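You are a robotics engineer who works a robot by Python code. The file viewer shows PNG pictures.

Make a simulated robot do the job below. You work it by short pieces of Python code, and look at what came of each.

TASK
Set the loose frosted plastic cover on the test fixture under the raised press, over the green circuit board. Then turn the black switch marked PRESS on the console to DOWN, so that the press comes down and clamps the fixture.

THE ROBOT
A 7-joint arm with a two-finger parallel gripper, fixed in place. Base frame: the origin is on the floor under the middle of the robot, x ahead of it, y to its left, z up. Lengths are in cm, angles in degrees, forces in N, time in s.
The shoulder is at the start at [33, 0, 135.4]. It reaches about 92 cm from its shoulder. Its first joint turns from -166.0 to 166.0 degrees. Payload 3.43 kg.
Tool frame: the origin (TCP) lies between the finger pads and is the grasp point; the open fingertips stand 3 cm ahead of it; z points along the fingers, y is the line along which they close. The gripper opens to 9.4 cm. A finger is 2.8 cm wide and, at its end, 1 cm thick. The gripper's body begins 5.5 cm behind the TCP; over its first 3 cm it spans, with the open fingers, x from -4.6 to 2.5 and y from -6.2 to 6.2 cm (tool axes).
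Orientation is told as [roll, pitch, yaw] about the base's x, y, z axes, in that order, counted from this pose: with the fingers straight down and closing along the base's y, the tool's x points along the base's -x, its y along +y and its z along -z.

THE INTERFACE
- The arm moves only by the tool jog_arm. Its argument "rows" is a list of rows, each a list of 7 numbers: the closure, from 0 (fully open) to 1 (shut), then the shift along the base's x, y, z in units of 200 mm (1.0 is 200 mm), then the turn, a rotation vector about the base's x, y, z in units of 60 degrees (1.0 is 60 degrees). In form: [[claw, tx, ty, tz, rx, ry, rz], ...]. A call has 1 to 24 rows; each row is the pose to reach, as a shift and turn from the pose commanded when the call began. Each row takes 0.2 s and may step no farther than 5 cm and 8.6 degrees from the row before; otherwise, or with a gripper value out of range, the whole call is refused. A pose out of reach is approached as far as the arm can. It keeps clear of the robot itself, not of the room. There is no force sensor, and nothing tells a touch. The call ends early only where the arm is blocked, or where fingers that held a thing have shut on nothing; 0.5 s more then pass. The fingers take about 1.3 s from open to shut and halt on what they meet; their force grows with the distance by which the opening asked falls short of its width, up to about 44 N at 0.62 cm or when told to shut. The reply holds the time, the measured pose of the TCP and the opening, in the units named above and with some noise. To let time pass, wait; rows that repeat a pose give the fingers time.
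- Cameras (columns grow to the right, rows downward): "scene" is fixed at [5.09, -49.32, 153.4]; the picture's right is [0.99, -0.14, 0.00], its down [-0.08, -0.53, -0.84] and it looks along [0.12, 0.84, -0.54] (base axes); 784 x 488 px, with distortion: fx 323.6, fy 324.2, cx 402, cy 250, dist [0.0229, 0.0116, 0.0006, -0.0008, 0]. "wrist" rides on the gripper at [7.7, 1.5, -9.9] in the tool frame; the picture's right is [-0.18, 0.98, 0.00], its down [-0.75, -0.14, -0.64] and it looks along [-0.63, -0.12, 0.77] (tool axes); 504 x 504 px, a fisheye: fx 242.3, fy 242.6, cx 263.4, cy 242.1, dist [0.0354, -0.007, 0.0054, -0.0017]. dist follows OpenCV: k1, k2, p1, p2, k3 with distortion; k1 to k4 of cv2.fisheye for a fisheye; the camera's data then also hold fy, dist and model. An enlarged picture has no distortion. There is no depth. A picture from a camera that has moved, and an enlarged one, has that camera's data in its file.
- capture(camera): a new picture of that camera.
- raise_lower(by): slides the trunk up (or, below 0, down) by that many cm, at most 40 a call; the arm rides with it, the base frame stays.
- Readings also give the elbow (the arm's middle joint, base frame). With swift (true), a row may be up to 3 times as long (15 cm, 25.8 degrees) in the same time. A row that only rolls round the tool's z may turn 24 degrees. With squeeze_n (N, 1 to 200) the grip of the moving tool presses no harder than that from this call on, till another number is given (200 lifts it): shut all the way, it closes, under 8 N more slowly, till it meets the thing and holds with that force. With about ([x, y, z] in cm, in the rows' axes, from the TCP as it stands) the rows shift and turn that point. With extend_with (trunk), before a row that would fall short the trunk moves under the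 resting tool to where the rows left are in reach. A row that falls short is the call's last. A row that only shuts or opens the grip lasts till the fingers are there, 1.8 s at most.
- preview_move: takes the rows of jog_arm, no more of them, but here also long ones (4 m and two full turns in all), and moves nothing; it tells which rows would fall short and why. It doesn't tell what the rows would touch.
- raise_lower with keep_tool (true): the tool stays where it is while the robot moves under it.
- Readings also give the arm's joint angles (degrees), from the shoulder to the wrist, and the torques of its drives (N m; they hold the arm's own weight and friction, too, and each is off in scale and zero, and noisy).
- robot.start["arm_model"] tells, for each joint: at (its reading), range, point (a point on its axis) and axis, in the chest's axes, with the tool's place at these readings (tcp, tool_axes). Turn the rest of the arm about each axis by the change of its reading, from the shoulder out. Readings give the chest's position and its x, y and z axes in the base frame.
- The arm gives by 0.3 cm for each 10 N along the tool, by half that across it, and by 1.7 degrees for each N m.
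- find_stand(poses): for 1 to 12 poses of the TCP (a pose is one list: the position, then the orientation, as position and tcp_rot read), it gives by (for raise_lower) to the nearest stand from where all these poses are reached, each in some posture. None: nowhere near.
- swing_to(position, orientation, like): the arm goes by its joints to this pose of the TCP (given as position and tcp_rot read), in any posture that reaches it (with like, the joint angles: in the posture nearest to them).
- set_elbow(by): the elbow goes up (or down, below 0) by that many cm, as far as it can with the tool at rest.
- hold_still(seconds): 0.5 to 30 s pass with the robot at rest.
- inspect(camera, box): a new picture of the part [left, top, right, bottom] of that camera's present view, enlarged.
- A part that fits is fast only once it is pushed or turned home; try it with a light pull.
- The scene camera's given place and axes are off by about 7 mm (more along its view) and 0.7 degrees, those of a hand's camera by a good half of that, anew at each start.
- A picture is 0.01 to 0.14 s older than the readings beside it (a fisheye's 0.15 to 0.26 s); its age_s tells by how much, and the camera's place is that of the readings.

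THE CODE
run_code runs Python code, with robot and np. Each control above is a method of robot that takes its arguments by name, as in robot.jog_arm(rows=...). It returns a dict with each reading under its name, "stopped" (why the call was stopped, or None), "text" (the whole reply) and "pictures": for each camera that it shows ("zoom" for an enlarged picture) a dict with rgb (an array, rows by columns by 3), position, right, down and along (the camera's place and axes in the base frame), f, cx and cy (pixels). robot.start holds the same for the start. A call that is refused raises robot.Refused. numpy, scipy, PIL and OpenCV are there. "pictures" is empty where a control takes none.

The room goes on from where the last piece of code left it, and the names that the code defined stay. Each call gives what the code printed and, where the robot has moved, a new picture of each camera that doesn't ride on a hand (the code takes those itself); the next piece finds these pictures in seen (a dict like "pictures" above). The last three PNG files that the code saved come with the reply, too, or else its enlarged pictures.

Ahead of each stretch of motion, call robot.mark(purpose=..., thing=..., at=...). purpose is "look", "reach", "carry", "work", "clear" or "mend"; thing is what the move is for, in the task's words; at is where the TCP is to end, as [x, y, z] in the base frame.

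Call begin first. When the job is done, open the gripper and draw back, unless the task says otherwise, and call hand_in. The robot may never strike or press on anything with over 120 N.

Request:
begin()

```text
The code runs in /workdir/runs/start0.
time_s: 0.0
position: [63.66, 15.7, 139.7]
tcp_rot: [0.0, 0.0, 0.1]
width: 9.41
joint angles: [39.7, 117.9, -56.7, 127.9, 132.1, -95.5, 98.8]
joint torques: [-0.23, 13.8, 6.17, -4.64, -1.15, 0.16, -0.08]
elbow: [59.57, -18.0, 154.8]
trunk travel left (down, up): [-54.9, 6.1]
chest position: [33.09, 0.02, 135.36]
chest axes: [[1.0, 0.0004, -0.0002], [-0.0004, 1.0, 0.0], [0.0002, 0.0, 1.0]]
at 0 s; pictures: scene
```

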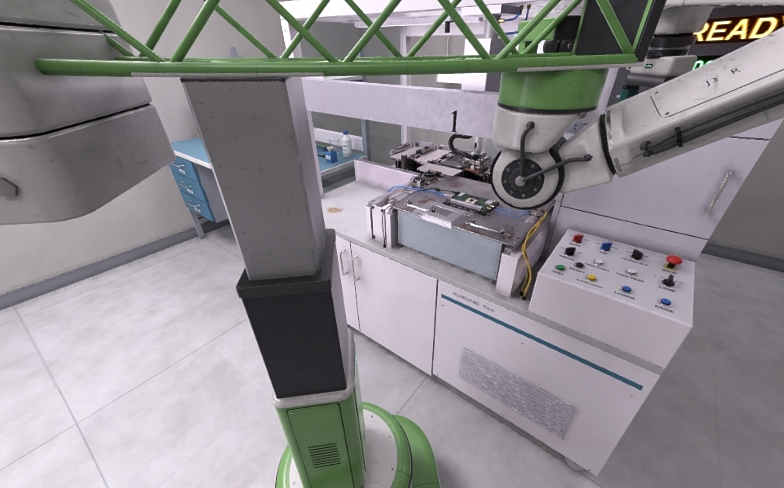

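```python
from PIL import Image
import cv2
print(robot.start.keys())
print(robot.start['arm_model'])
print(robot.start['text'])
def save(p,name,s=1):
    im=Image.fromarray(np.asarray(p['rgb']).astype(np.uint8))
    if s!=1: im=im.resize((int(im.width*s),int(im.height*s)),Image.LANCZOS)
    im.save(name)
w=robot.capture(camera='wrist'); print(w['text'])
pw0=w['pictures']['wrist']; print({k:v for k,v in pw0.items() if k!='rgb'})
save(pw0,'w0.png',2)
z=robot.inspect(camera='scene',box=[350,100,570,300]); pz=z['pictures']['zoom']; save(pz,'z0.png'); print({k:v for k,v in pz.items() if k!='rgb'},pz['rgb'].shape)
z=robot.inspect(camera='scene',box=[530,210,710,340]); pz1=z['pictures']['zoom']; save(pz1,'z1.png')
```

```text
dict_keys(['stopped', 'text', 'time_s', 'position', 'tcp_rot', 'width', 'joint angles', 'joint torques', 'elbow', 'trunk travel left (down, up)', 'chest position', 'chest axes', 'pictures', 'arm_model'])
{'at': [39.68, 117.89, -56.67, 127.92, 132.11, -95.49, 98.83], 'range': [[-164.0, 164.0], [-66.0, 124.0], [-147.0, 147.0], [2.0, 147.0], [-164.0, 164.0], [-115.0, 115.0], [-172.0, 172.0]], 'point': [[-0.03, 0.0, 10.03], [-0.02, 0.0, 0.03], [7.55, -6.28, 5.24], [26.47, -17.91, 19.21], [27.64, -7.36, 22.72], [30.59, 15.64, 24.86], [30.59, 15.64, 17.86]], 'axis': [[0.0002, 0.0, -1.0], [-0.6385, -0.7697, -0.0001], [0.6801, -0.5643, 0.468], [-0.6518, -0.1734, 0.7383], [-0.1534, 0.9835, 0.0955], [0.9881, 0.154, 0.0002], [0.0002, -0.0001, -1.0]], 'slides': [False, False, False, False, False, False, False], 'tcp': [30.6, 15.63, 4.36], 'tool_axes': [[-1.0, -0.0005, -0.0002], [-0.0005, 1.0, -0.0001], [0.0002, -0.0001, -1.0]]}
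time_s: 0.0
position: [63.66, 15.7, 139.7]
tcp_rot: [0.0, 0.0, 0.1]
width: 9.41
joint angles: [39.7, 117.9, -56.7, 127.9, 132.1, -95.5, 98.8]
joint torques: [-0.23, 13.8, 6.17, -4.64, -1.15, 0.16, -0.08]
elbow: [59.57, -18.0, 154.8]
trunk travel left (down, up): [-54.9, 6.1]
chest position: [33.09, 0.02, 135.36]
chest axes: [[1.0, 0.0004, -0.0002], [-0.0004, 1.0, 0.0], [0.0002, 0.0, 1.0]]
taken
{'position': array([ 55.81,  17.12, 149.79]), 'right': array([1.825e-01, 9.832e-01, 2.000e-04]), 'down': array([ 0.7542, -0.1402,  0.6415]), 'along': array([ 0.6308, -0.117 , -0.7671]), 'f': 242.3, 'cx': 263.4, 'cy': 242.1, 'fy': 242.6, 'dist': array([ 0.0354, -0.007 ,  0.0054, -0.0017]), 'model': 'fisheye', 'age_s': 0.225}
{'position': array([  5.09, -49.32, 153.4 ]), 'right': array([ 0.99  , -0.1413,  0.    ]), 'down': array([-0.0756, -0.5298, -0.8447]), 'along': array([ 0.1193,  0.8363, -0.5352]), 'f': 795.2, 'cx': 250.5, 'cy': 365.9, 'age_s': 0.028} (488, 784, 3)
at 0 s; pictures: w0.png, z0.png, z1.png
```

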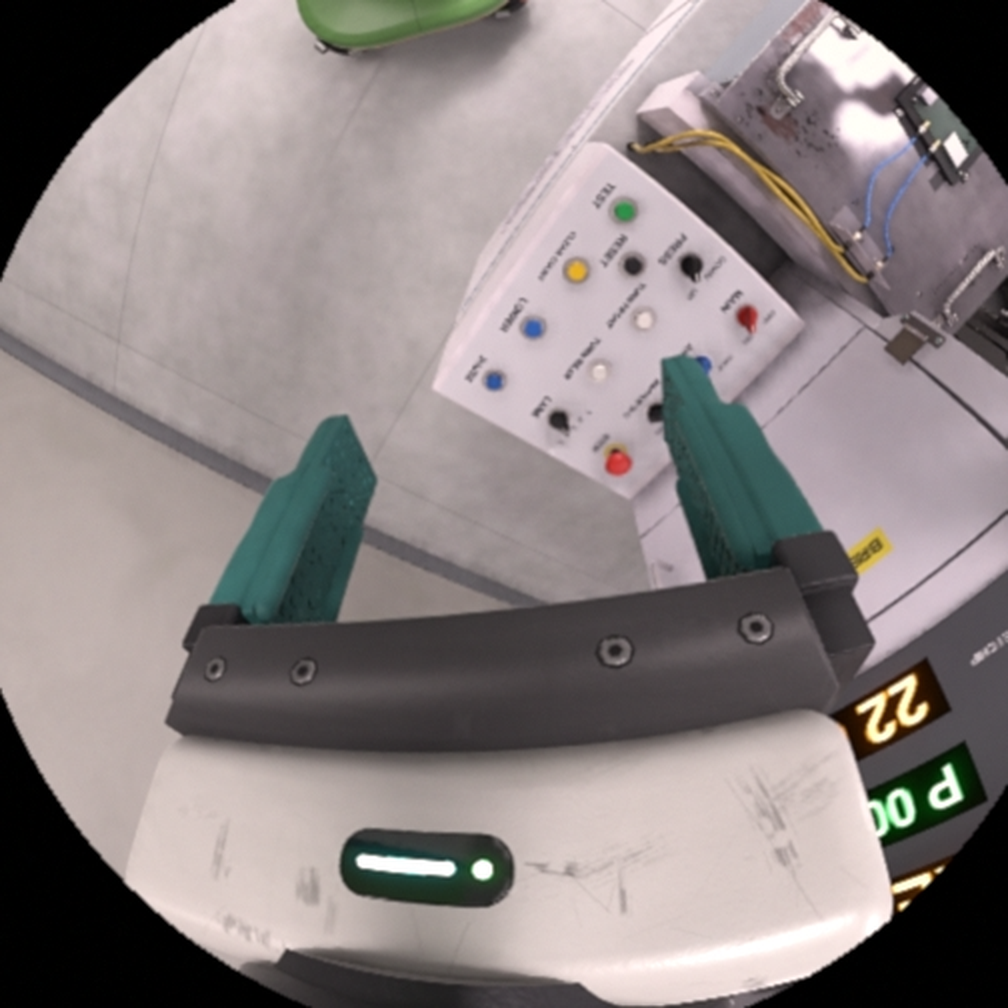

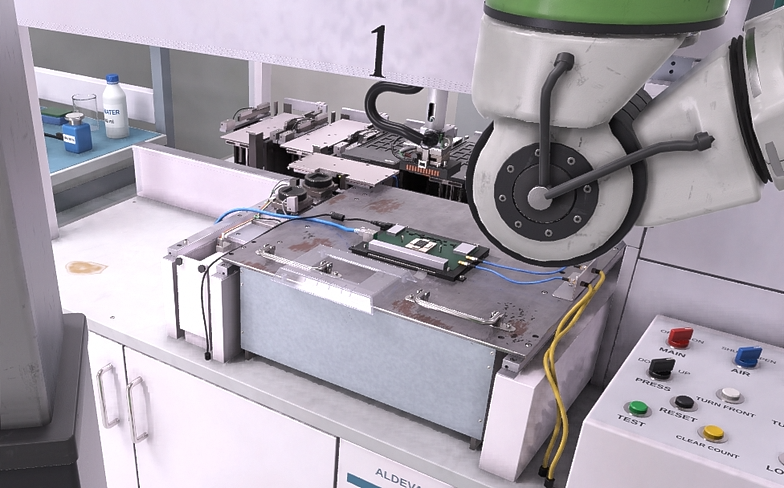

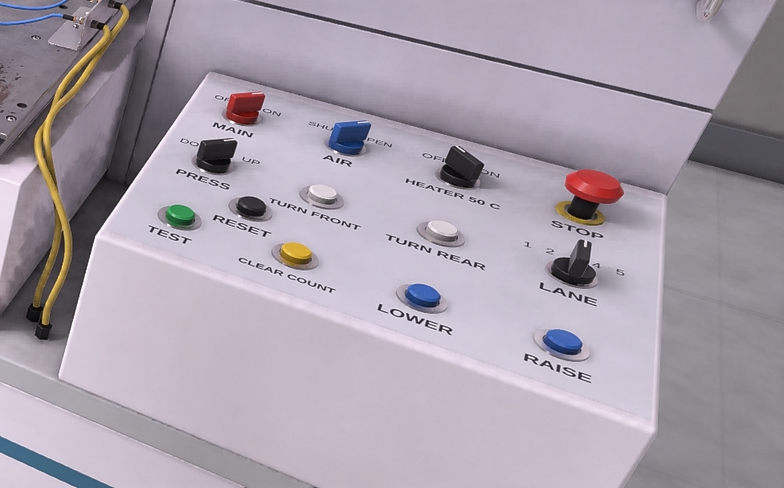

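```python
z=robot.inspect(camera='scene',box=[400,175,510,245]); pz2=z['pictures']['zoom']; save(pz2,'z0.png',1.6); print({k:v for k,v in pz2.items() if k!='rgb'})
z=robot.inspect(camera='scene',box=[380,0,660,190]); pz3=z['pictures']['zoom']; save(pz3,'z1.png',1.6)
z=robot.inspect(camera='wrist',box=[330,0,504,174]); pz4=z['pictures']['zoom']; save(pz4,'z2.png',2); print({k:v for k,v in pz4.items() if k!='rgb'})
```

```text
{'position': array([  5.09, -49.32, 153.4 ]), 'right': array([ 0.99  , -0.1413,  0.    ]), 'down': array([-0.0756, -0.5298, -0.8447]), 'along': array([ 0.1193,  0.8363, -0.5352]), 'f': 2261.6, 'cx': 22.2, 'cy': 522.9, 'age_s': 0.028}
{'position': array([ 55.81,  17.12, 149.79]), 'right': array([1.825e-01, 9.832e-01, 2.000e-04]), 'down': array([ 0.7542, -0.1402,  0.6415]), 'along': array([ 0.6308, -0.117 , -0.7671]), 'f': 271.5, 'cx': -78.5, 'cy': 582.1, 'age_s': 0.225}
at 0 s; pictures: z0.png, z1.png, z2.png
```

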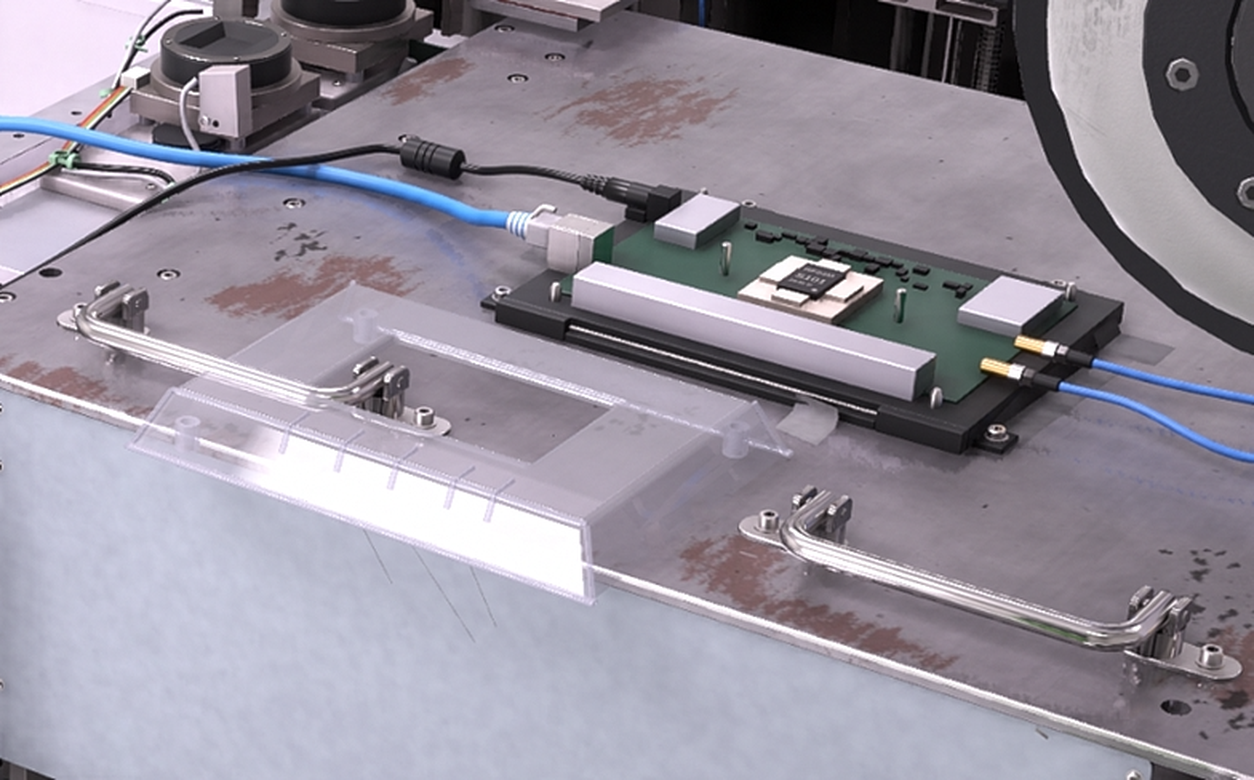

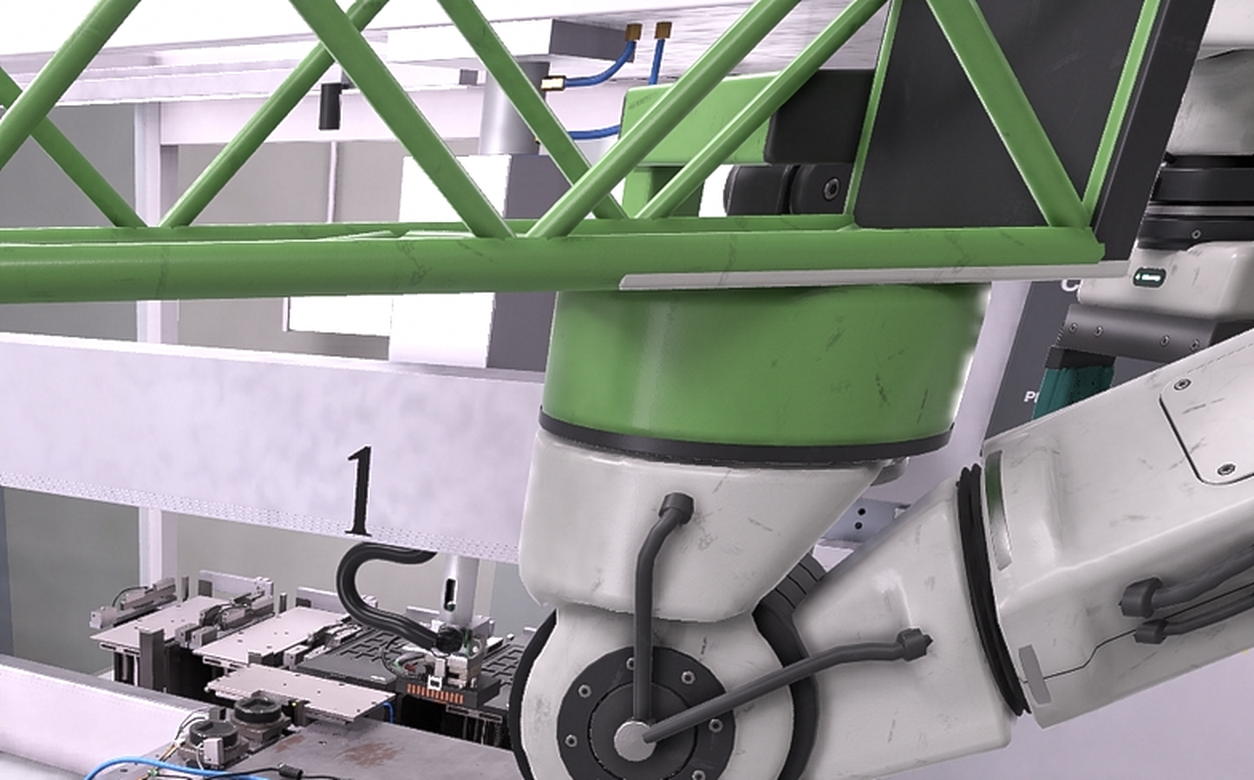

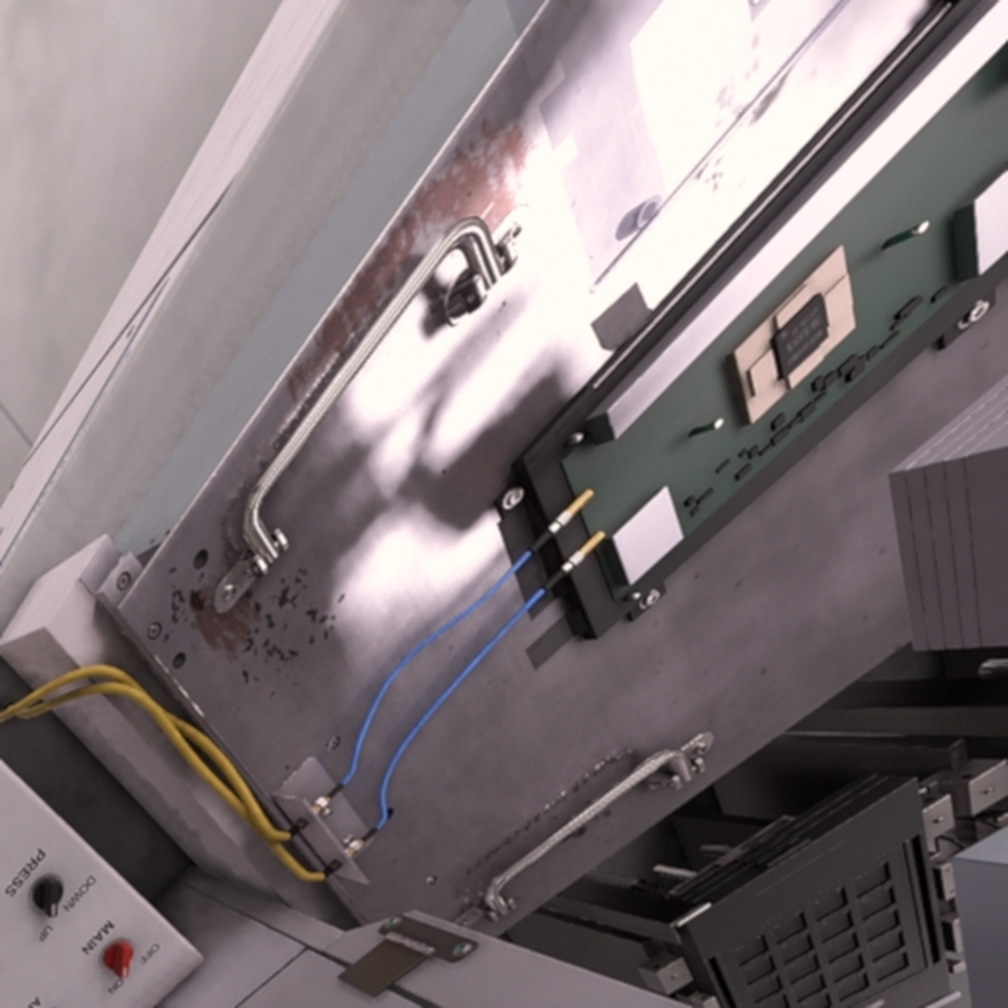

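```python
z=robot.inspect(camera='scene',box=[406,196,474,238]); pz5=z['pictures']['zoom']; save(pz5,'z0.png',2); print({k:v for k,v in pz5.items() if k!='rgb'})
z=robot.inspect(camera='scene',box=[436,180,504,222]); pz6=z['pictures']['zoom']; save(pz6,'z1.png',2); print({k:v for k,v in pz6.items() if k!='rgb'})
z=robot.inspect(camera='wrist',box=[400,0,500,100]); pz7=z['pictures']['zoom']; save(pz7,'z2.png',2); print({k:v for k,v in pz7.items() if k!='rgb'})
```

```text
{'position': array([  5.09, -49.32, 153.4 ]), 'right': array([ 0.99  , -0.1413,  0.    ]), 'down': array([-0.0756, -0.5298, -0.8447]), 'along': array([ 0.1193,  0.8363, -0.5352]), 'f': 3730.3, 'cx': -46.0, 'cy': 623.5, 'age_s': 0.028}
{'position': array([  5.09, -49.32, 153.4 ]), 'right': array([ 0.99  , -0.1413,  0.    ]), 'down': array([-0.0756, -0.5298, -0.8447]), 'along': array([ 0.1193,  0.8363, -0.5352]), 'f': 3739.3, 'cx': -392.6, 'cy': 808.9, 'age_s': 0.028}
{'position': array([ 55.81,  17.12, 149.79]), 'right': array([1.825e-01, 9.832e-01, 2.000e-04]), 'down': array([ 0.7542, -0.1402,  0.6415]), 'along': array([ 0.6308, -0.117 , -0.7671]), 'f': 351.1, 'cx': -249.1, 'cy': 752.7, 'age_s': 0.225}
at 0 s; pictures: z0.png, z1.png, z2.png
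```

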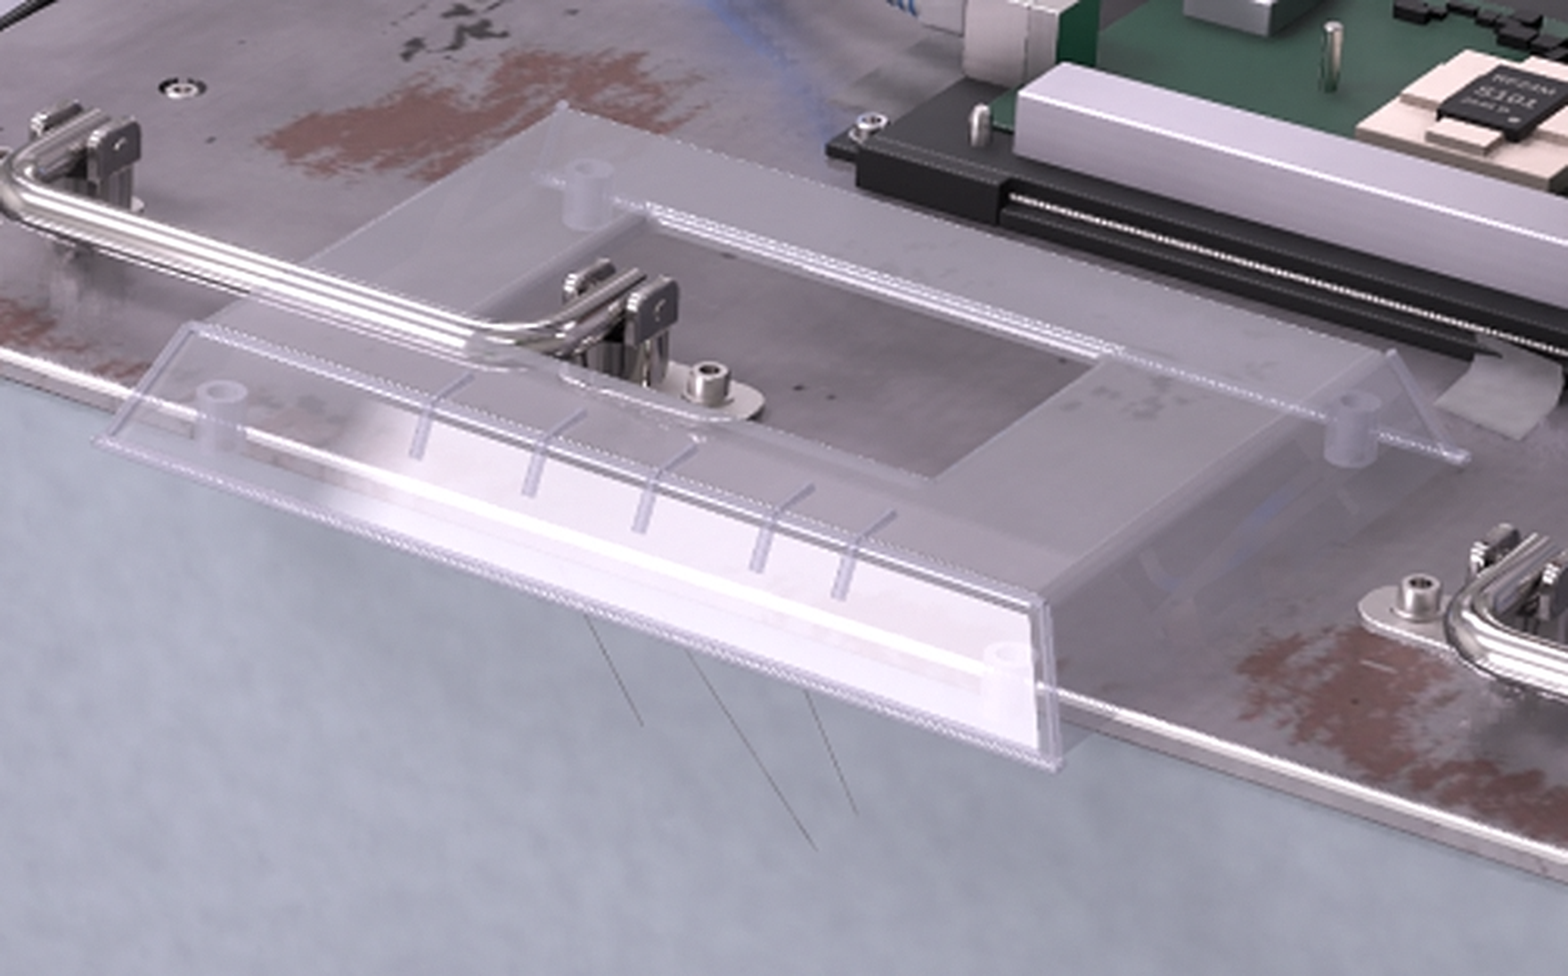

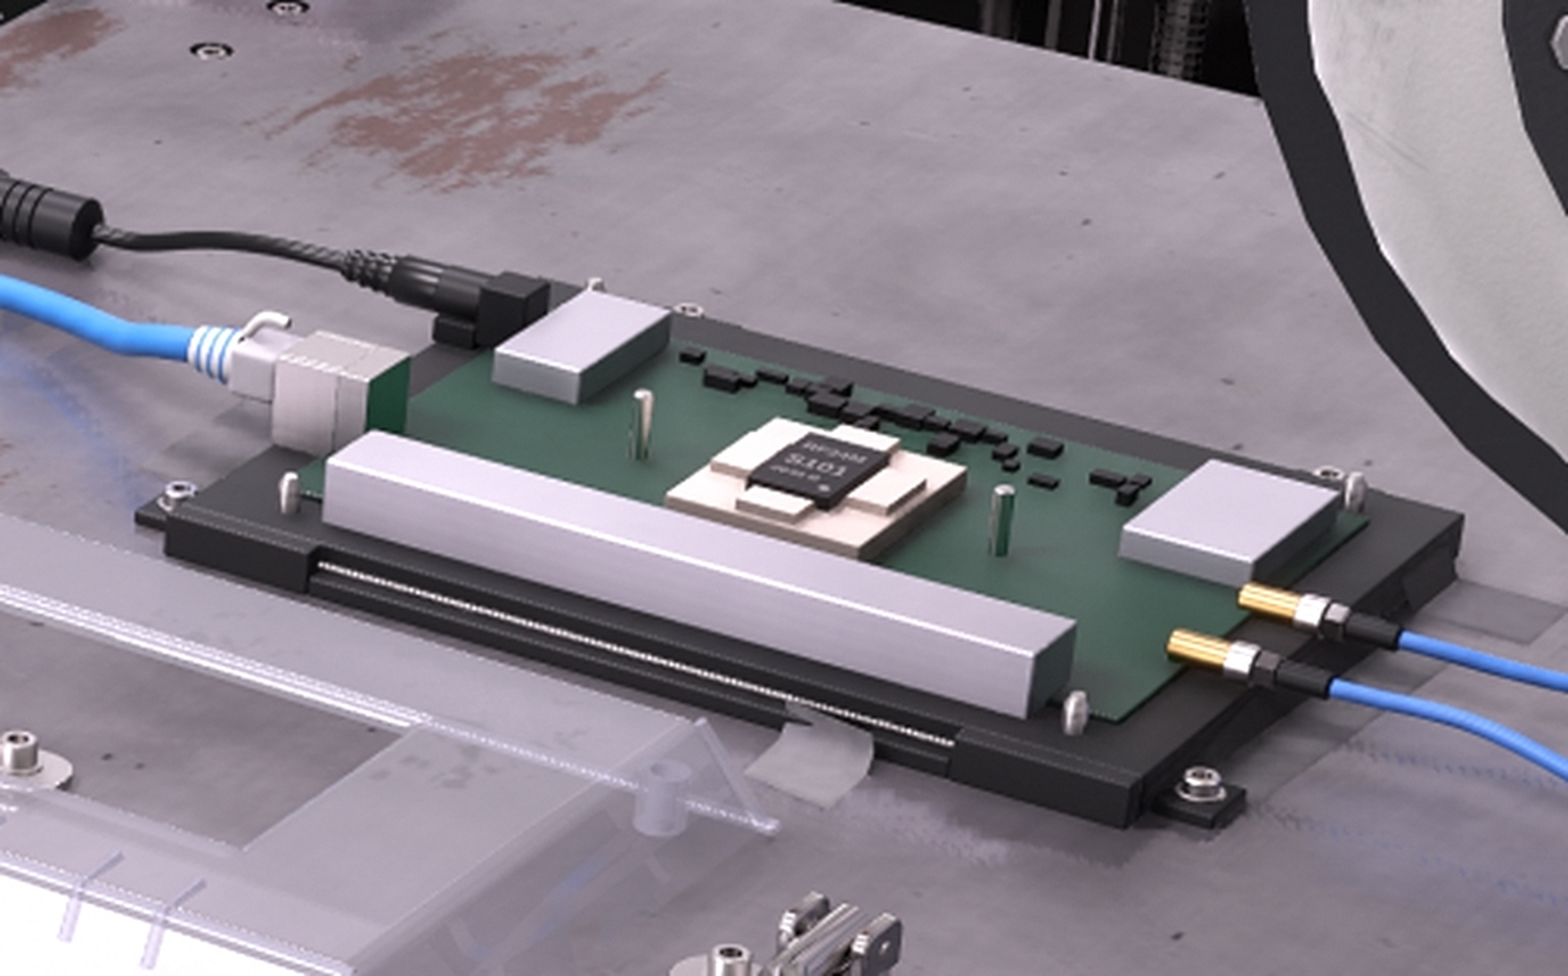

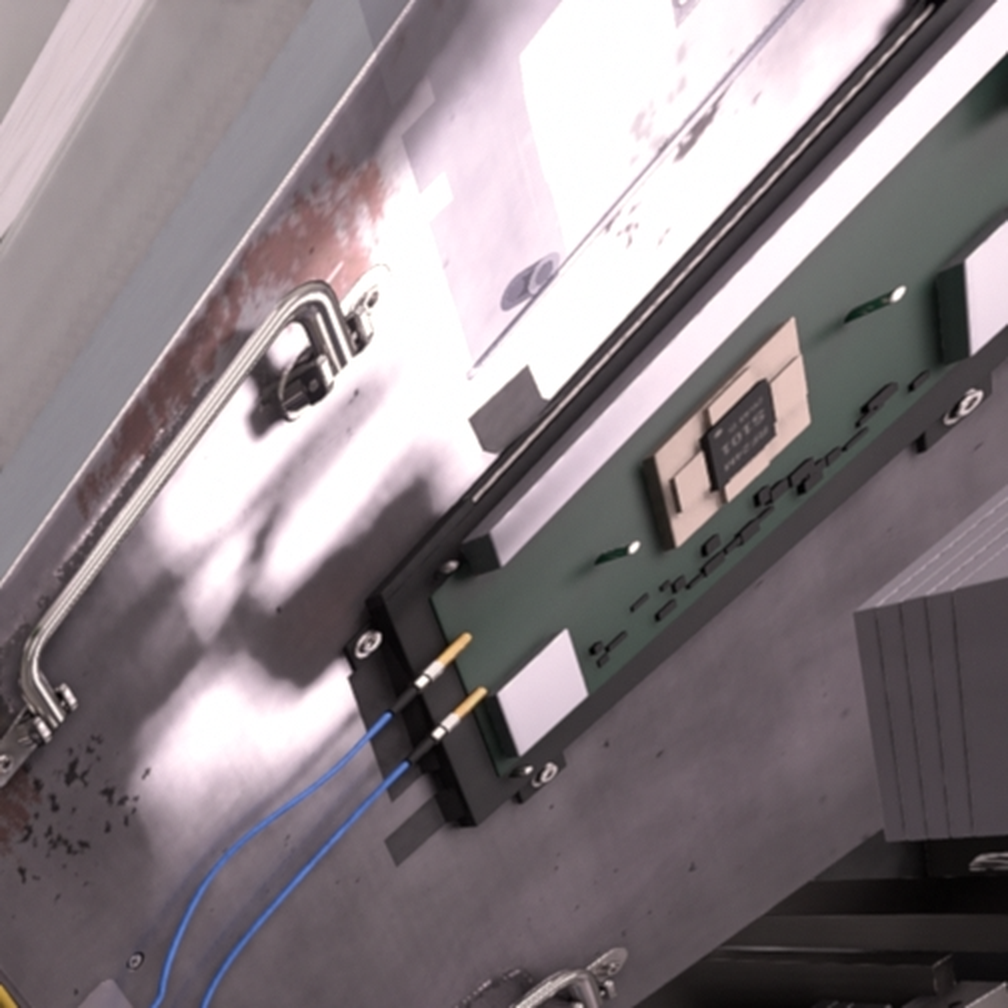

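```python
def ray(p,u,v,s=1):
    u=(u+0.5)/s-0.5; v=(v+0.5)/s-0.5
    fx=p['f']; fy=p.get('fy',fx)
    if 'dist' in p and p['dist'] is not None:
        K=np.array([[fx,0,p['cx']],[0,fy,p['cy']],[0,0,1.]])
        pt=np.array([[[u,v]]],float)
        if p.get('model')=='fisheye': x,y=cv2.fisheye.undistortPoints(pt,K,np.array(p['dist'],float))[0,0]
        else: x,y=cv2.undistortPoints(pt,K,np.array(p['dist'],float))[0,0]
    else:
        x=(u-p['cx'])/fx; y=(v-p['cy'])/fy
    d=x*np.array(p['right'])+y*np.array(p['down'])+np.array(p['along'])
    return np.array(p['position'],float),d/np.linalg.norm(d)
def tri(*rs):
    A=np.zeros((3,3));b=np.zeros(3)
    for o,d in rs:
        M=np.eye(3)-np.outer(d,d);A+=M;b+=M@o
    X=np.linalg.solve(A,b)
    e=[np.linalg.norm(np.cross(X-o,d)) for o,d in rs]
    return X,np.array(e)
def onz(r,z):
    o,d=r; return o+d*(z-o[2])/d[2]
np.set_printoptions(precision=2,suppress=True)
C={'pinFR':((1076,693),(452,567)),'pinBR':((1355,473),(527,771)),'scrFR':((1201,777),(369,643)),'scrBR':((1329,472),(545,773)),'scrBL':((687,309),(967,403)),'postR':((1004,489),(634,547)),'postL':((644,394),(899,293)),'bushBR':((661,770),(541,272)),'flBR':((776,826),(471,376)),
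'baseBRtop':((1463,514),(472,824)),'tapeBR':((1535,643),(397,864))}
for k,(a,b) in C.items():
    print(k,*tri(ray(pz6,*a,2),ray(pz7,*b,2)))
for k,a,b in [('TEST',(180,213),(624,210)),('RAISE',(563,340),(494,381)),('RESET',(251,205),(633,265)),('LOWER',(422,293),(533,328)),('STOP',(594,182),(618,462)),('CLEAR',(295,251),(576,270)),('TF',(322,192),(644,320)),('TR',(442,229),(599,371))]:
    print(k,*tri(ray(pz1,*a),ray(pw0,*b,2)))
```

```text
pinFR [52.06 60.16 99.35] [0.44 0.44]
pinBR [59.88 67.66 99.64] [0.49 0.49]
scrFR [53.79 58.61 98.4 ] [0.46 0.46]
scrBR [60.17 69.34 98.92] [0.49 0.49]
scrBL [51.13 78.33 98.92] [0.43 0.43]
postR [ 52.97  66.63 100.23] [0.48 0.48]
postL [ 47.98  71.48 100.3 ] [0.47 0.47]
bushBR [44.68 59.36 98.79] [0.4 0.4]
flBR [46.6  58.96 97.86] [0.46 0.46]
baseBRtop [61.61 66.81 99.11] [0.5 0.5]
tapeBR [62.95 65.99 96.9 ] [0.54 0.54]
TEST [65.16 25.82 94.93] [0.48 0.48]
RAISE [83.95  7.37 94.57] [0.48 0.48]
RESET [71.7  26.16 94.81] [0.52 0.52]
LOWER [77.64 13.58 94.71] [0.46 0.46]
STOP [98.11 21.74 97.28] [0.77 0.77]
CLEAR [71.31 19.65 94.87] [0.46 0.46]
TF [78.67 26.92 94.89] [0.51 0.51]
TR [84.87 20.73 94.77] [0.57 0.57]
at 0 s; pictures: none, as the robot has not moved
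```

```python
z=robot.inspect(camera='scene',box=[280,0,600,200]); pz8=z['pictures']['zoom']; save(pz8,'z0.png',2); print({k:v for k,v in pz8.items() if k!='rgb'})
z=robot.inspect(camera='wrist',box=[404,60,504,260]); pz9=z['pictures']['zoom']; save(pz9,'z1.png',2); print({k:v for k,v in pz9.items() if k!='rgb'})
ps0=robot.capture(camera='scene')['pictures']['scene']; save(ps0,'z2.png',2); print({k:v for k,v in ps0.items() if k!='rgb'})
```

```text
{'position': array([  5.09, -49.32, 153.4 ]), 'right': array([ 0.99, -0.14,  0.  ]), 'down': array([-0.08, -0.53, -0.84]), 'along': array([ 0.12,  0.84, -0.54]), 'f': 798.8, 'cx': 299.5, 'cy': 608.3, 'age_s': 0.028}
{'position': array([ 55.81,  17.12, 149.79]), 'right': array([0.18, 0.98, 0.  ]), 'down': array([ 0.75, -0.14,  0.64]), 'along': array([ 0.63, -0.12, -0.77]), 'f': 223.8, 'cx': 23.8, 'cy': 479.8, 'age_s': 0.225}
{'position': array([  5.09, -49.32, 153.4 ]), 'right': array([ 0.99, -0.14,  0.  ]), 'down': array([-0.08, -0.53, -0.84]), 'along': array([ 0.12,  0.84, -0.54]), 'f': 323.6, 'cx': 402.0, 'cy': 250.0, 'fy': 324.2, 'dist': array([ 0.02,  0.01,  0.  , -0.  ,  0.  ]), 'model': 'radial', 'age_s': 0.028}
at 0 s; pictures: z0.png, z1.png, z2.png
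```

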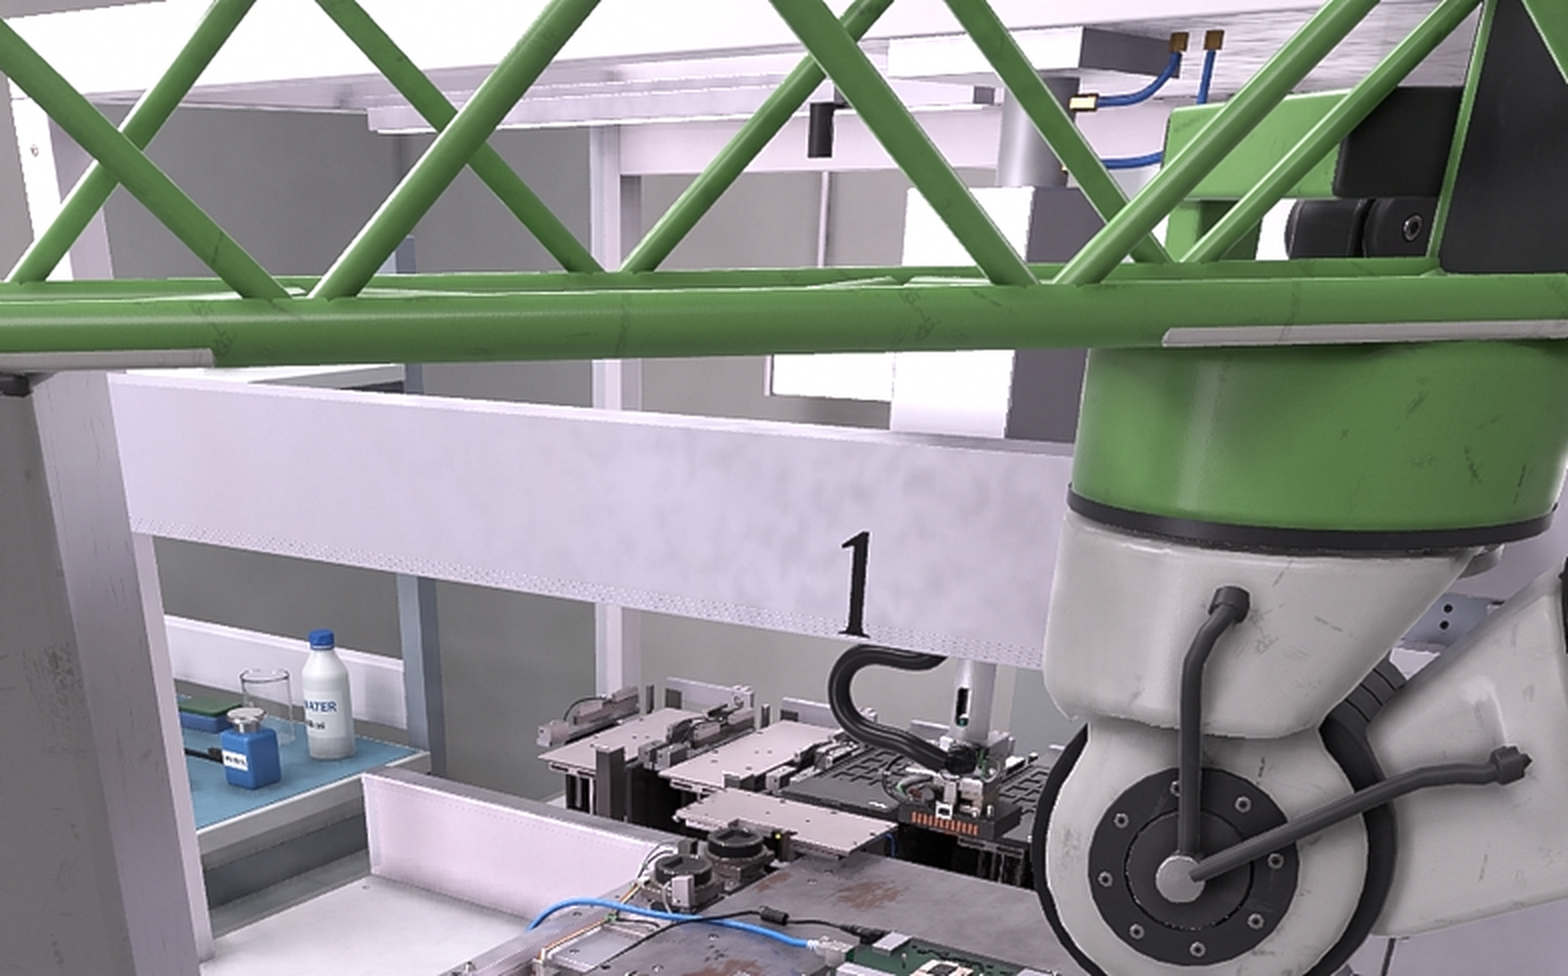

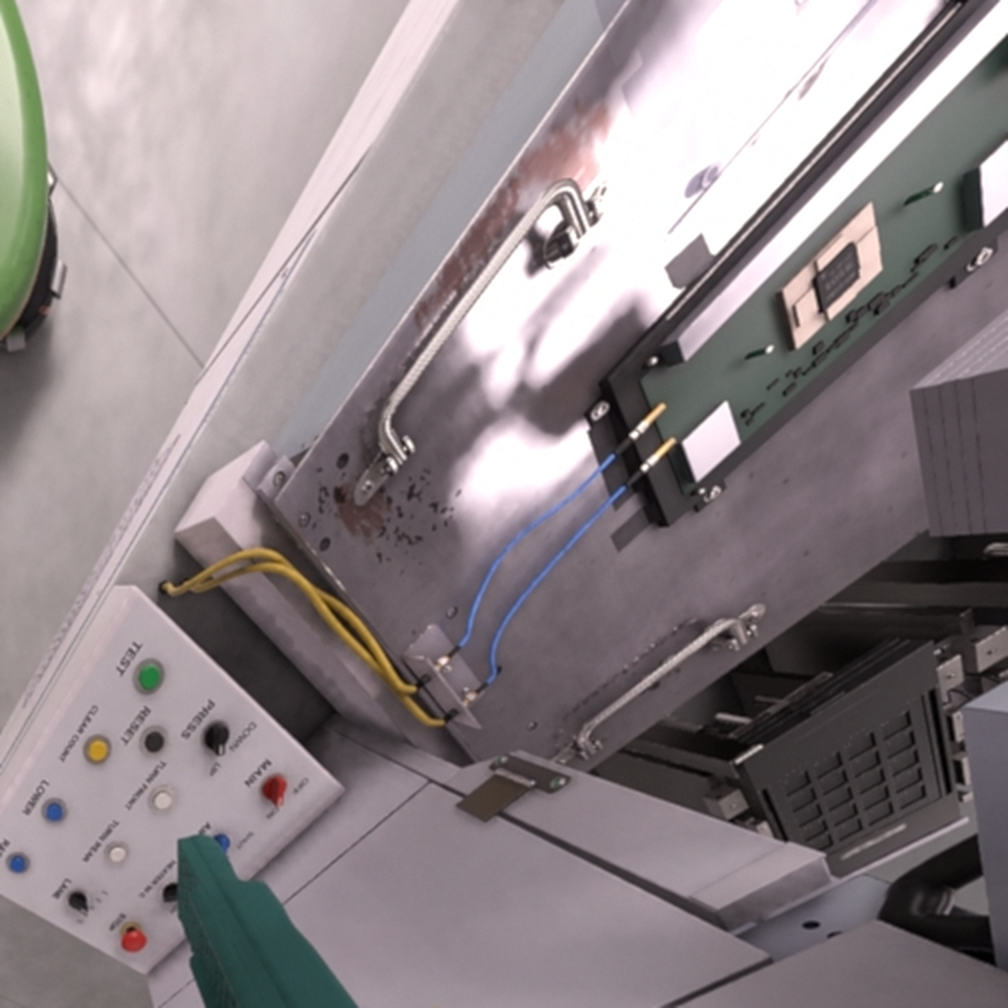

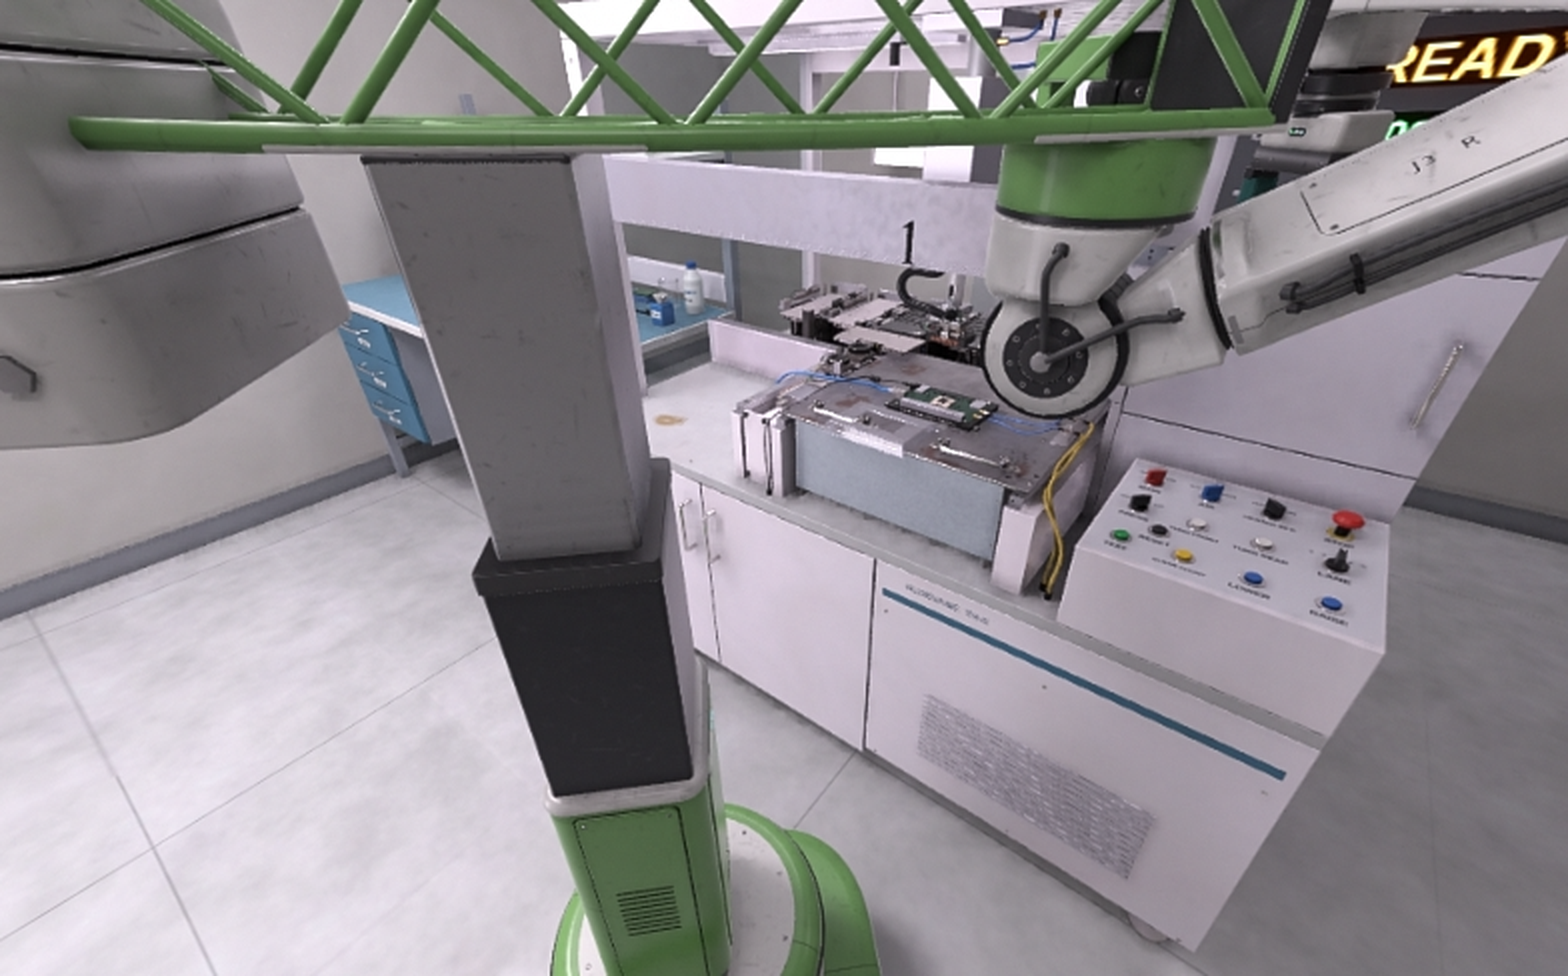

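```python
z=robot.inspect(camera='scene',box=[430,115,520,185]); pz10=z['pictures']['zoom']; save(pz10,'z0.png',2)
z=robot.inspect(camera='wrist',box=[444,60,504,160]); pz11=z['pictures']['zoom']; save(pz11,'z1.png',2)
a=np.radians(-45); U=np.array([np.cos(a),np.sin(a),0]); V=np.array([-np.sin(a),np.cos(a),0]); Z=np.array([0,0,1.])
O=np.array([50.5,69,0])
def M(X): X=np.array(X)-O; return np.array([X@U,X@V,X[2]])
def onv(r,v):
    o,d=r; return o+d*(v-(o-O)@V)/(d@V)
for v in [-10,-5,0,5,10,20]:
    print(v,'layer',M(onv(ray(pz9,911,391,2),v)),'head',M(onv(ray(pz8,990,840,2),v)),'beam1',M(onv(ray(pz8,855,640,2),v)),'cyl',M(onv(ray(pz8,1030,130,2),v)))
print(M(tri(ray(pz8,1447,607,2),ray(pz9,836,939,2))[0]))
```

```text
-10 layer [ 18.06 -10.   123.88] head [  7.2  -10.   114.93] beam1 [ -4.98 -10.   127.13] cyl [  3.76 -10.   157.11]
-5 layer [ 13.18  -5.   118.23] head [  5.1   -5.   113.12] beam1 [ -7.65  -5.   125.89] cyl [  1.5   -5.   157.28]
0 layer [  8.3   -0.   112.58] head [  3.   -0.  111.3] beam1 [-10.32  -0.   124.65] cyl [ -0.75  -0.   157.46]
5 layer [  3.42   5.   106.93] head [  0.9    5.   109.48] beam1 [-12.99   5.   123.4 ] cyl [ -3.01   5.   157.64]
10 layer [ -1.46  10.   101.28] head [ -1.19  10.   107.66] beam1 [-15.67  10.   122.16] cyl [ -5.27  10.   157.81]
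20 layer [-11.22  20.    89.98] head [ -5.39  20.   104.02] beam1 [-21.01  20.   119.68] cyl [ -9.79  20.   158.16]
[ 28.76  10.58 130.33]
at 0 s; pictures: z0.png, z1.png
```

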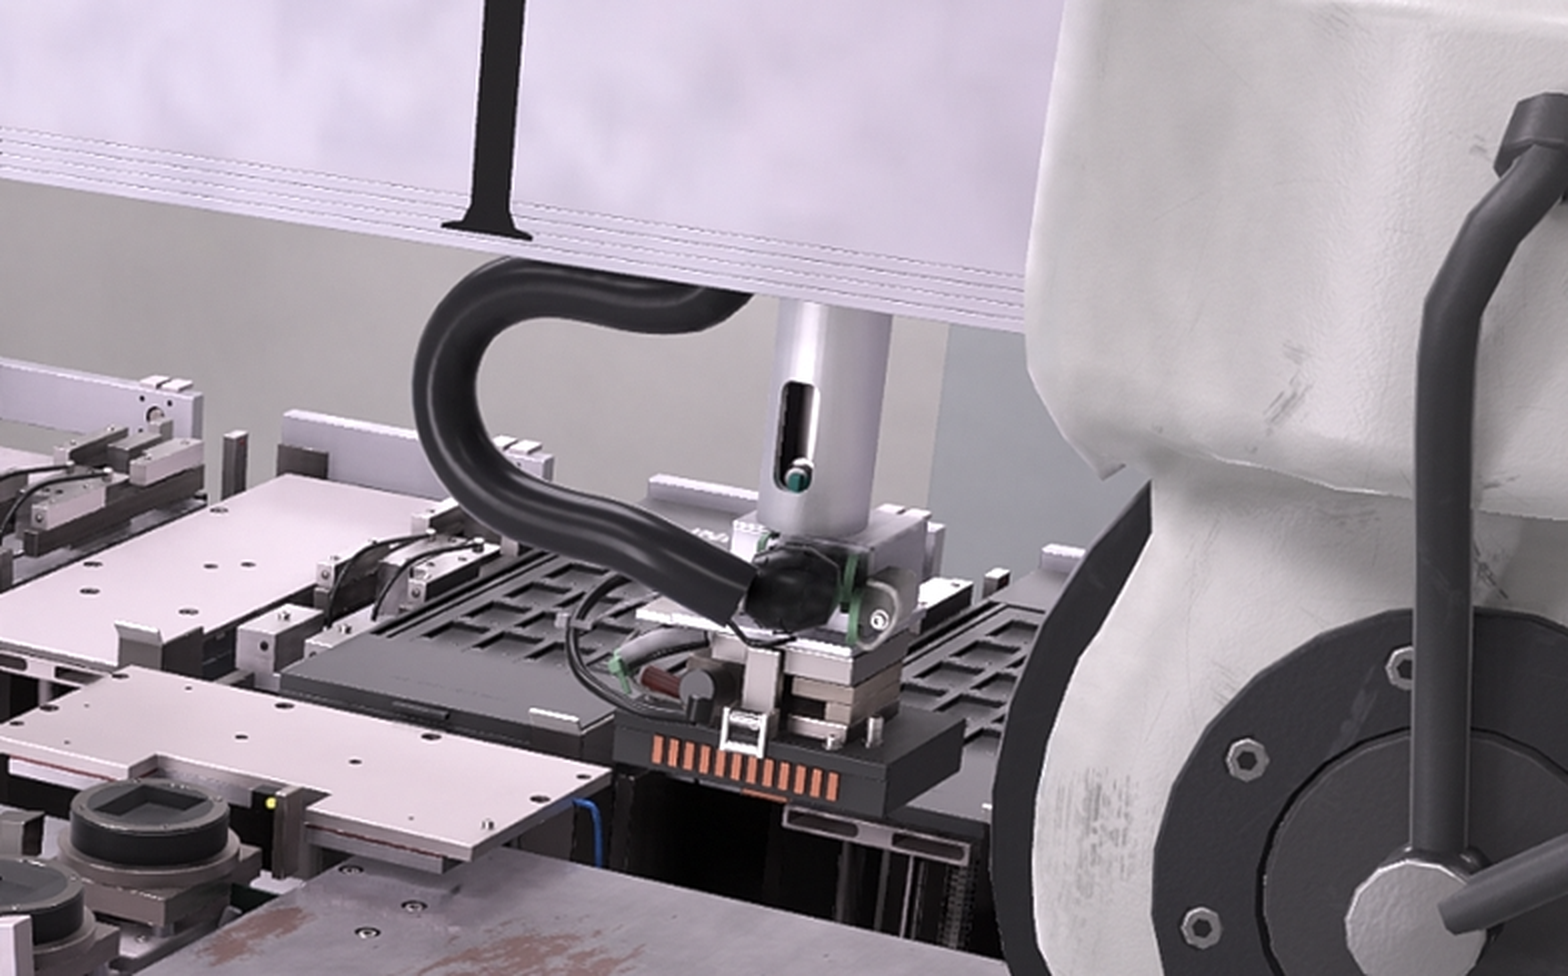

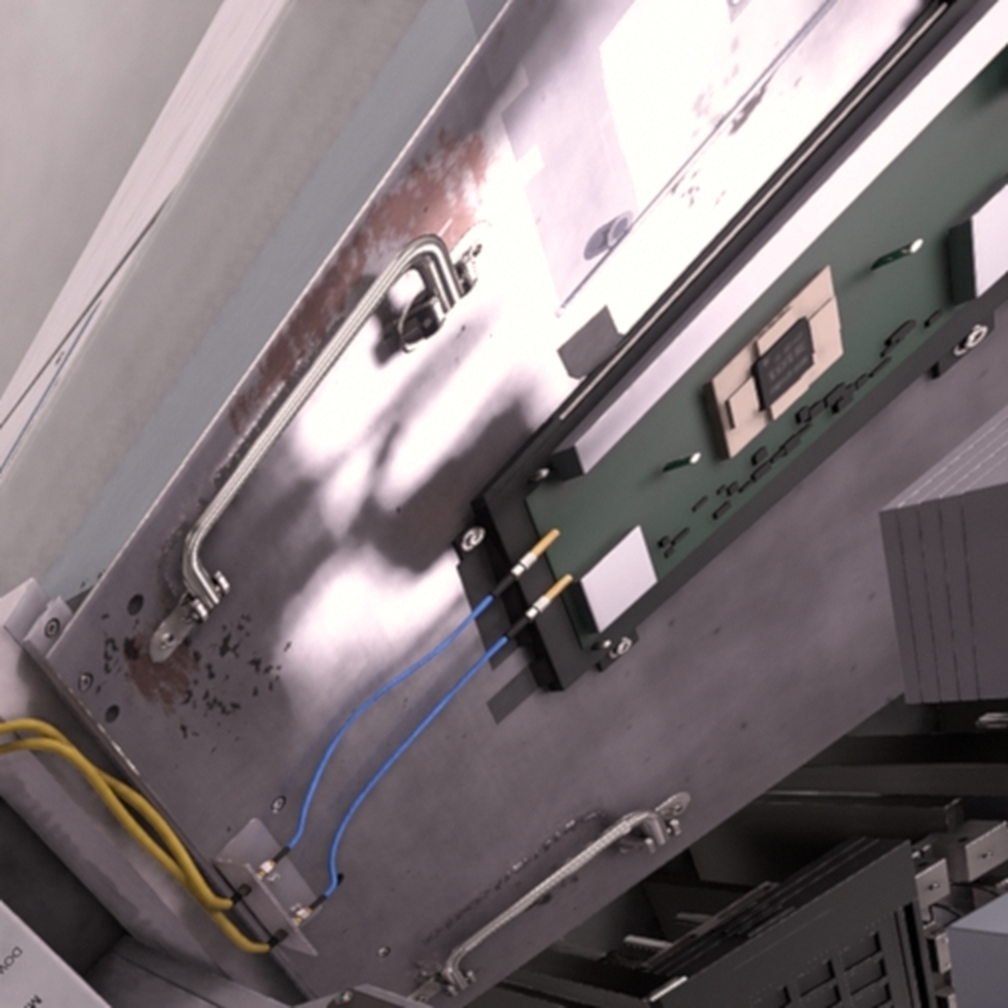

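```python
zb=97.4
cov={'bFL':(98,441),'bFR':(1055,768),'bBR':(1465,458),'bBL':(535,180)}
for k,p in cov.items(): print(k,M(onz(ray(pz5,*p,2),zb)))
for zt in [99.4,99.9,100.4]:
  for k,p in {'tFL':(192,326),'tFR':(1040,600),'tBR':(1390,352),'tBL':(562,104),'wBL':(648,205),'wBR':(1110,352),'wFR':(932,480)}.items(): print(k,M(onz(ray(pz5,*p,2),zt)))
for k,p in {'FL':(222,392),'FR':(1008,655),'BR':(1352,402),'BL':(587,168)}.items(): print('bush',k,M(onz(ray(pz5,*p,2),98.35)))
for k,p in {'FL':(289,474),'FR':(1076,693),'BR':(1355,473),'BL':(596,280)}.items(): print('pin',k,M(onz(ray(pz6,*p,2),99.1)))
for k,p in {'FL':(167,512),'FR':(1135,785),'BR':(1463,514)}.items(): print('base',k,M(onz(ray(pz6,*p,2),98.3)))
for k,p in {'FL':(165,553),'FR':(1127,828)}.items(): print('basebot',k,M(onz(ray(pz6,*p,2),97.4)))
for k,p in {'a':(0,345),'b':(1568,850)}.items(): print('edge',k,M(onz(ray(pz5,*p,2),97.4)))
for k,p in {'a':(40,190),'b':(480,330)}.items(): print('handle',k,M(onz(ray(pz5,*p,2),99.6)))
```

```text
bFL [-14.22 -22.77  97.4 ]
bFR [  4.43 -23.15  97.4 ]
bBR [ 4.56 -9.48 97.4 ]
bBL [-14.1   -9.36  97.4 ]
tFL [-13.15 -21.6   99.4 ]
tFR [  3.21 -21.79  99.4 ]
tBR [  3.42 -10.43  99.4 ]
tBL [-13.15 -10.11  99.4 ]
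wBL [ -9.62 -12.86  99.4 ]
wBR [ -0.32 -13.24  99.4 ]
wFR [ -0.28 -19.16  99.4 ]
tFL [-12.55 -22.48  99.9 ]
tFR [  3.65 -22.66  99.9 ]
tBR [  3.87 -11.41  99.9 ]
tBL [-12.55 -11.09  99.9 ]
wBL [ -9.05 -13.82  99.9 ]
wBR [  0.16 -14.19  99.9 ]
wFR [  0.2  -20.06  99.9 ]
tFL [-11.95 -23.35 100.4 ]
tFR [  4.1  -23.53 100.4 ]
tBR [  4.31 -12.38 100.4 ]
tBL [-11.95 -12.07 100.4 ]
wBL [ -8.49 -14.77 100.4 ]
wBR [  0.64 -15.14 100.4 ]
wFR [  0.68 -20.95 100.4 ]
bush FL [-12.52 -21.58  98.35]
bush FR [  2.8  -21.91  98.35]
bush BR [  2.88 -10.51  98.35]
bush BL [-12.52 -10.17  98.35]
pin FL [-7.47 -5.11 99.1 ]
pin FR [ 7.72 -5.08 99.1 ]
pin BR [ 7.76  6.38 99.1 ]
pin BL [-7.37  6.26 99.1 ]
base FL [-9.25 -6.26 98.3 ]
base FR [ 9.4  -6.16 98.3 ]
base BR [ 9.41  7.63 98.3 ]
basebot FL [-9.34 -6.05 97.4 ]
basebot FR [ 9.3  -5.97 97.4 ]
edge a [-17.77 -20.74  97.4 ]
edge b [ 12.01 -20.73  97.4 ]
handle a [-18.17 -19.05  99.6 ]
handle b [ -8.97 -19.19  99.6 ]
at 0 s; pictures: none, as the robot has not moved
```

```python
o1,d1=ray(pz8,135,533,2); o2,d2=ray(pz8,1040,668,2)
n=np.cross(d1,d2)
o,d=ray(pz9,911,391,2)
t=(o1-o)@n/(d@n); Bc=o+t*d; print('beam corner',M(Bc))
print('beam back corner',M(onz(ray(pz9,929,533,2),Bc[2])))
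print('beam left',M(onz((o1,d1),Bc[2])),M(onz((o2,d2),Bc[2])))
print('beam top',M(onv(ray(pz8,1000,450,2),M(Bc)[1])))
for zz in [113,113.5,114,114.5]:
    print(zz,[M(onz(ray(pz10,*p,2),zz))[:2] for p in [(612,722),(885,772),(962,720)]])
for nm,p,v in [('headbot',(885,815),-3),('gland',(795,590),-4),('loop',(420,370),-4),('looplow',(600,550),-4),('latch',(745,735),-4)]:
    print(nm,M(onv(ray(pz10,*p,2),v)))
z=robot.inspect(camera='scene',box=[580,0,784,130]); pz12=z['pictures']['zoom']; save(pz12,'z0.png',2)
z=robot.inspect(camera='wrist',box=[70,130,450,400]); pz13=z['pictures']['zoom']; save(pz13,'z1.png',2)
```

```text
beam corner [ 21.8  -13.84 128.21]
beam back corner [ 21.84  -8.34 128.21]
beam left [-75.77 -16.41 128.21] [ 10.74 -14.13 128.21]
beam top [  6.04 -13.84 140.59]
113 [array([-4.14, -2.07]), array([ 3.8 , -1.43]), array([3.6 , 3.96])]
113.5 [array([-3.45, -3.48]), array([ 4.39, -2.85]), array([4.2 , 2.47])]
114 [array([-2.76, -4.88]), array([ 4.98, -4.26]), array([4.79, 0.99])]
114.5 [array([-2.07, -6.29]), array([ 5.57, -5.68]), array([ 5.38, -0.49])]
headbot [  4.62  -3.   112.4 ]
gland [  1.7   -4.   118.18]
loop [ -9.97  -4.   122.12]
looplow [ -4.06  -4.   118.24]
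latch [  0.77  -4.   114.1 ]
at 0 s; pictures: z0.png, z1.png
```

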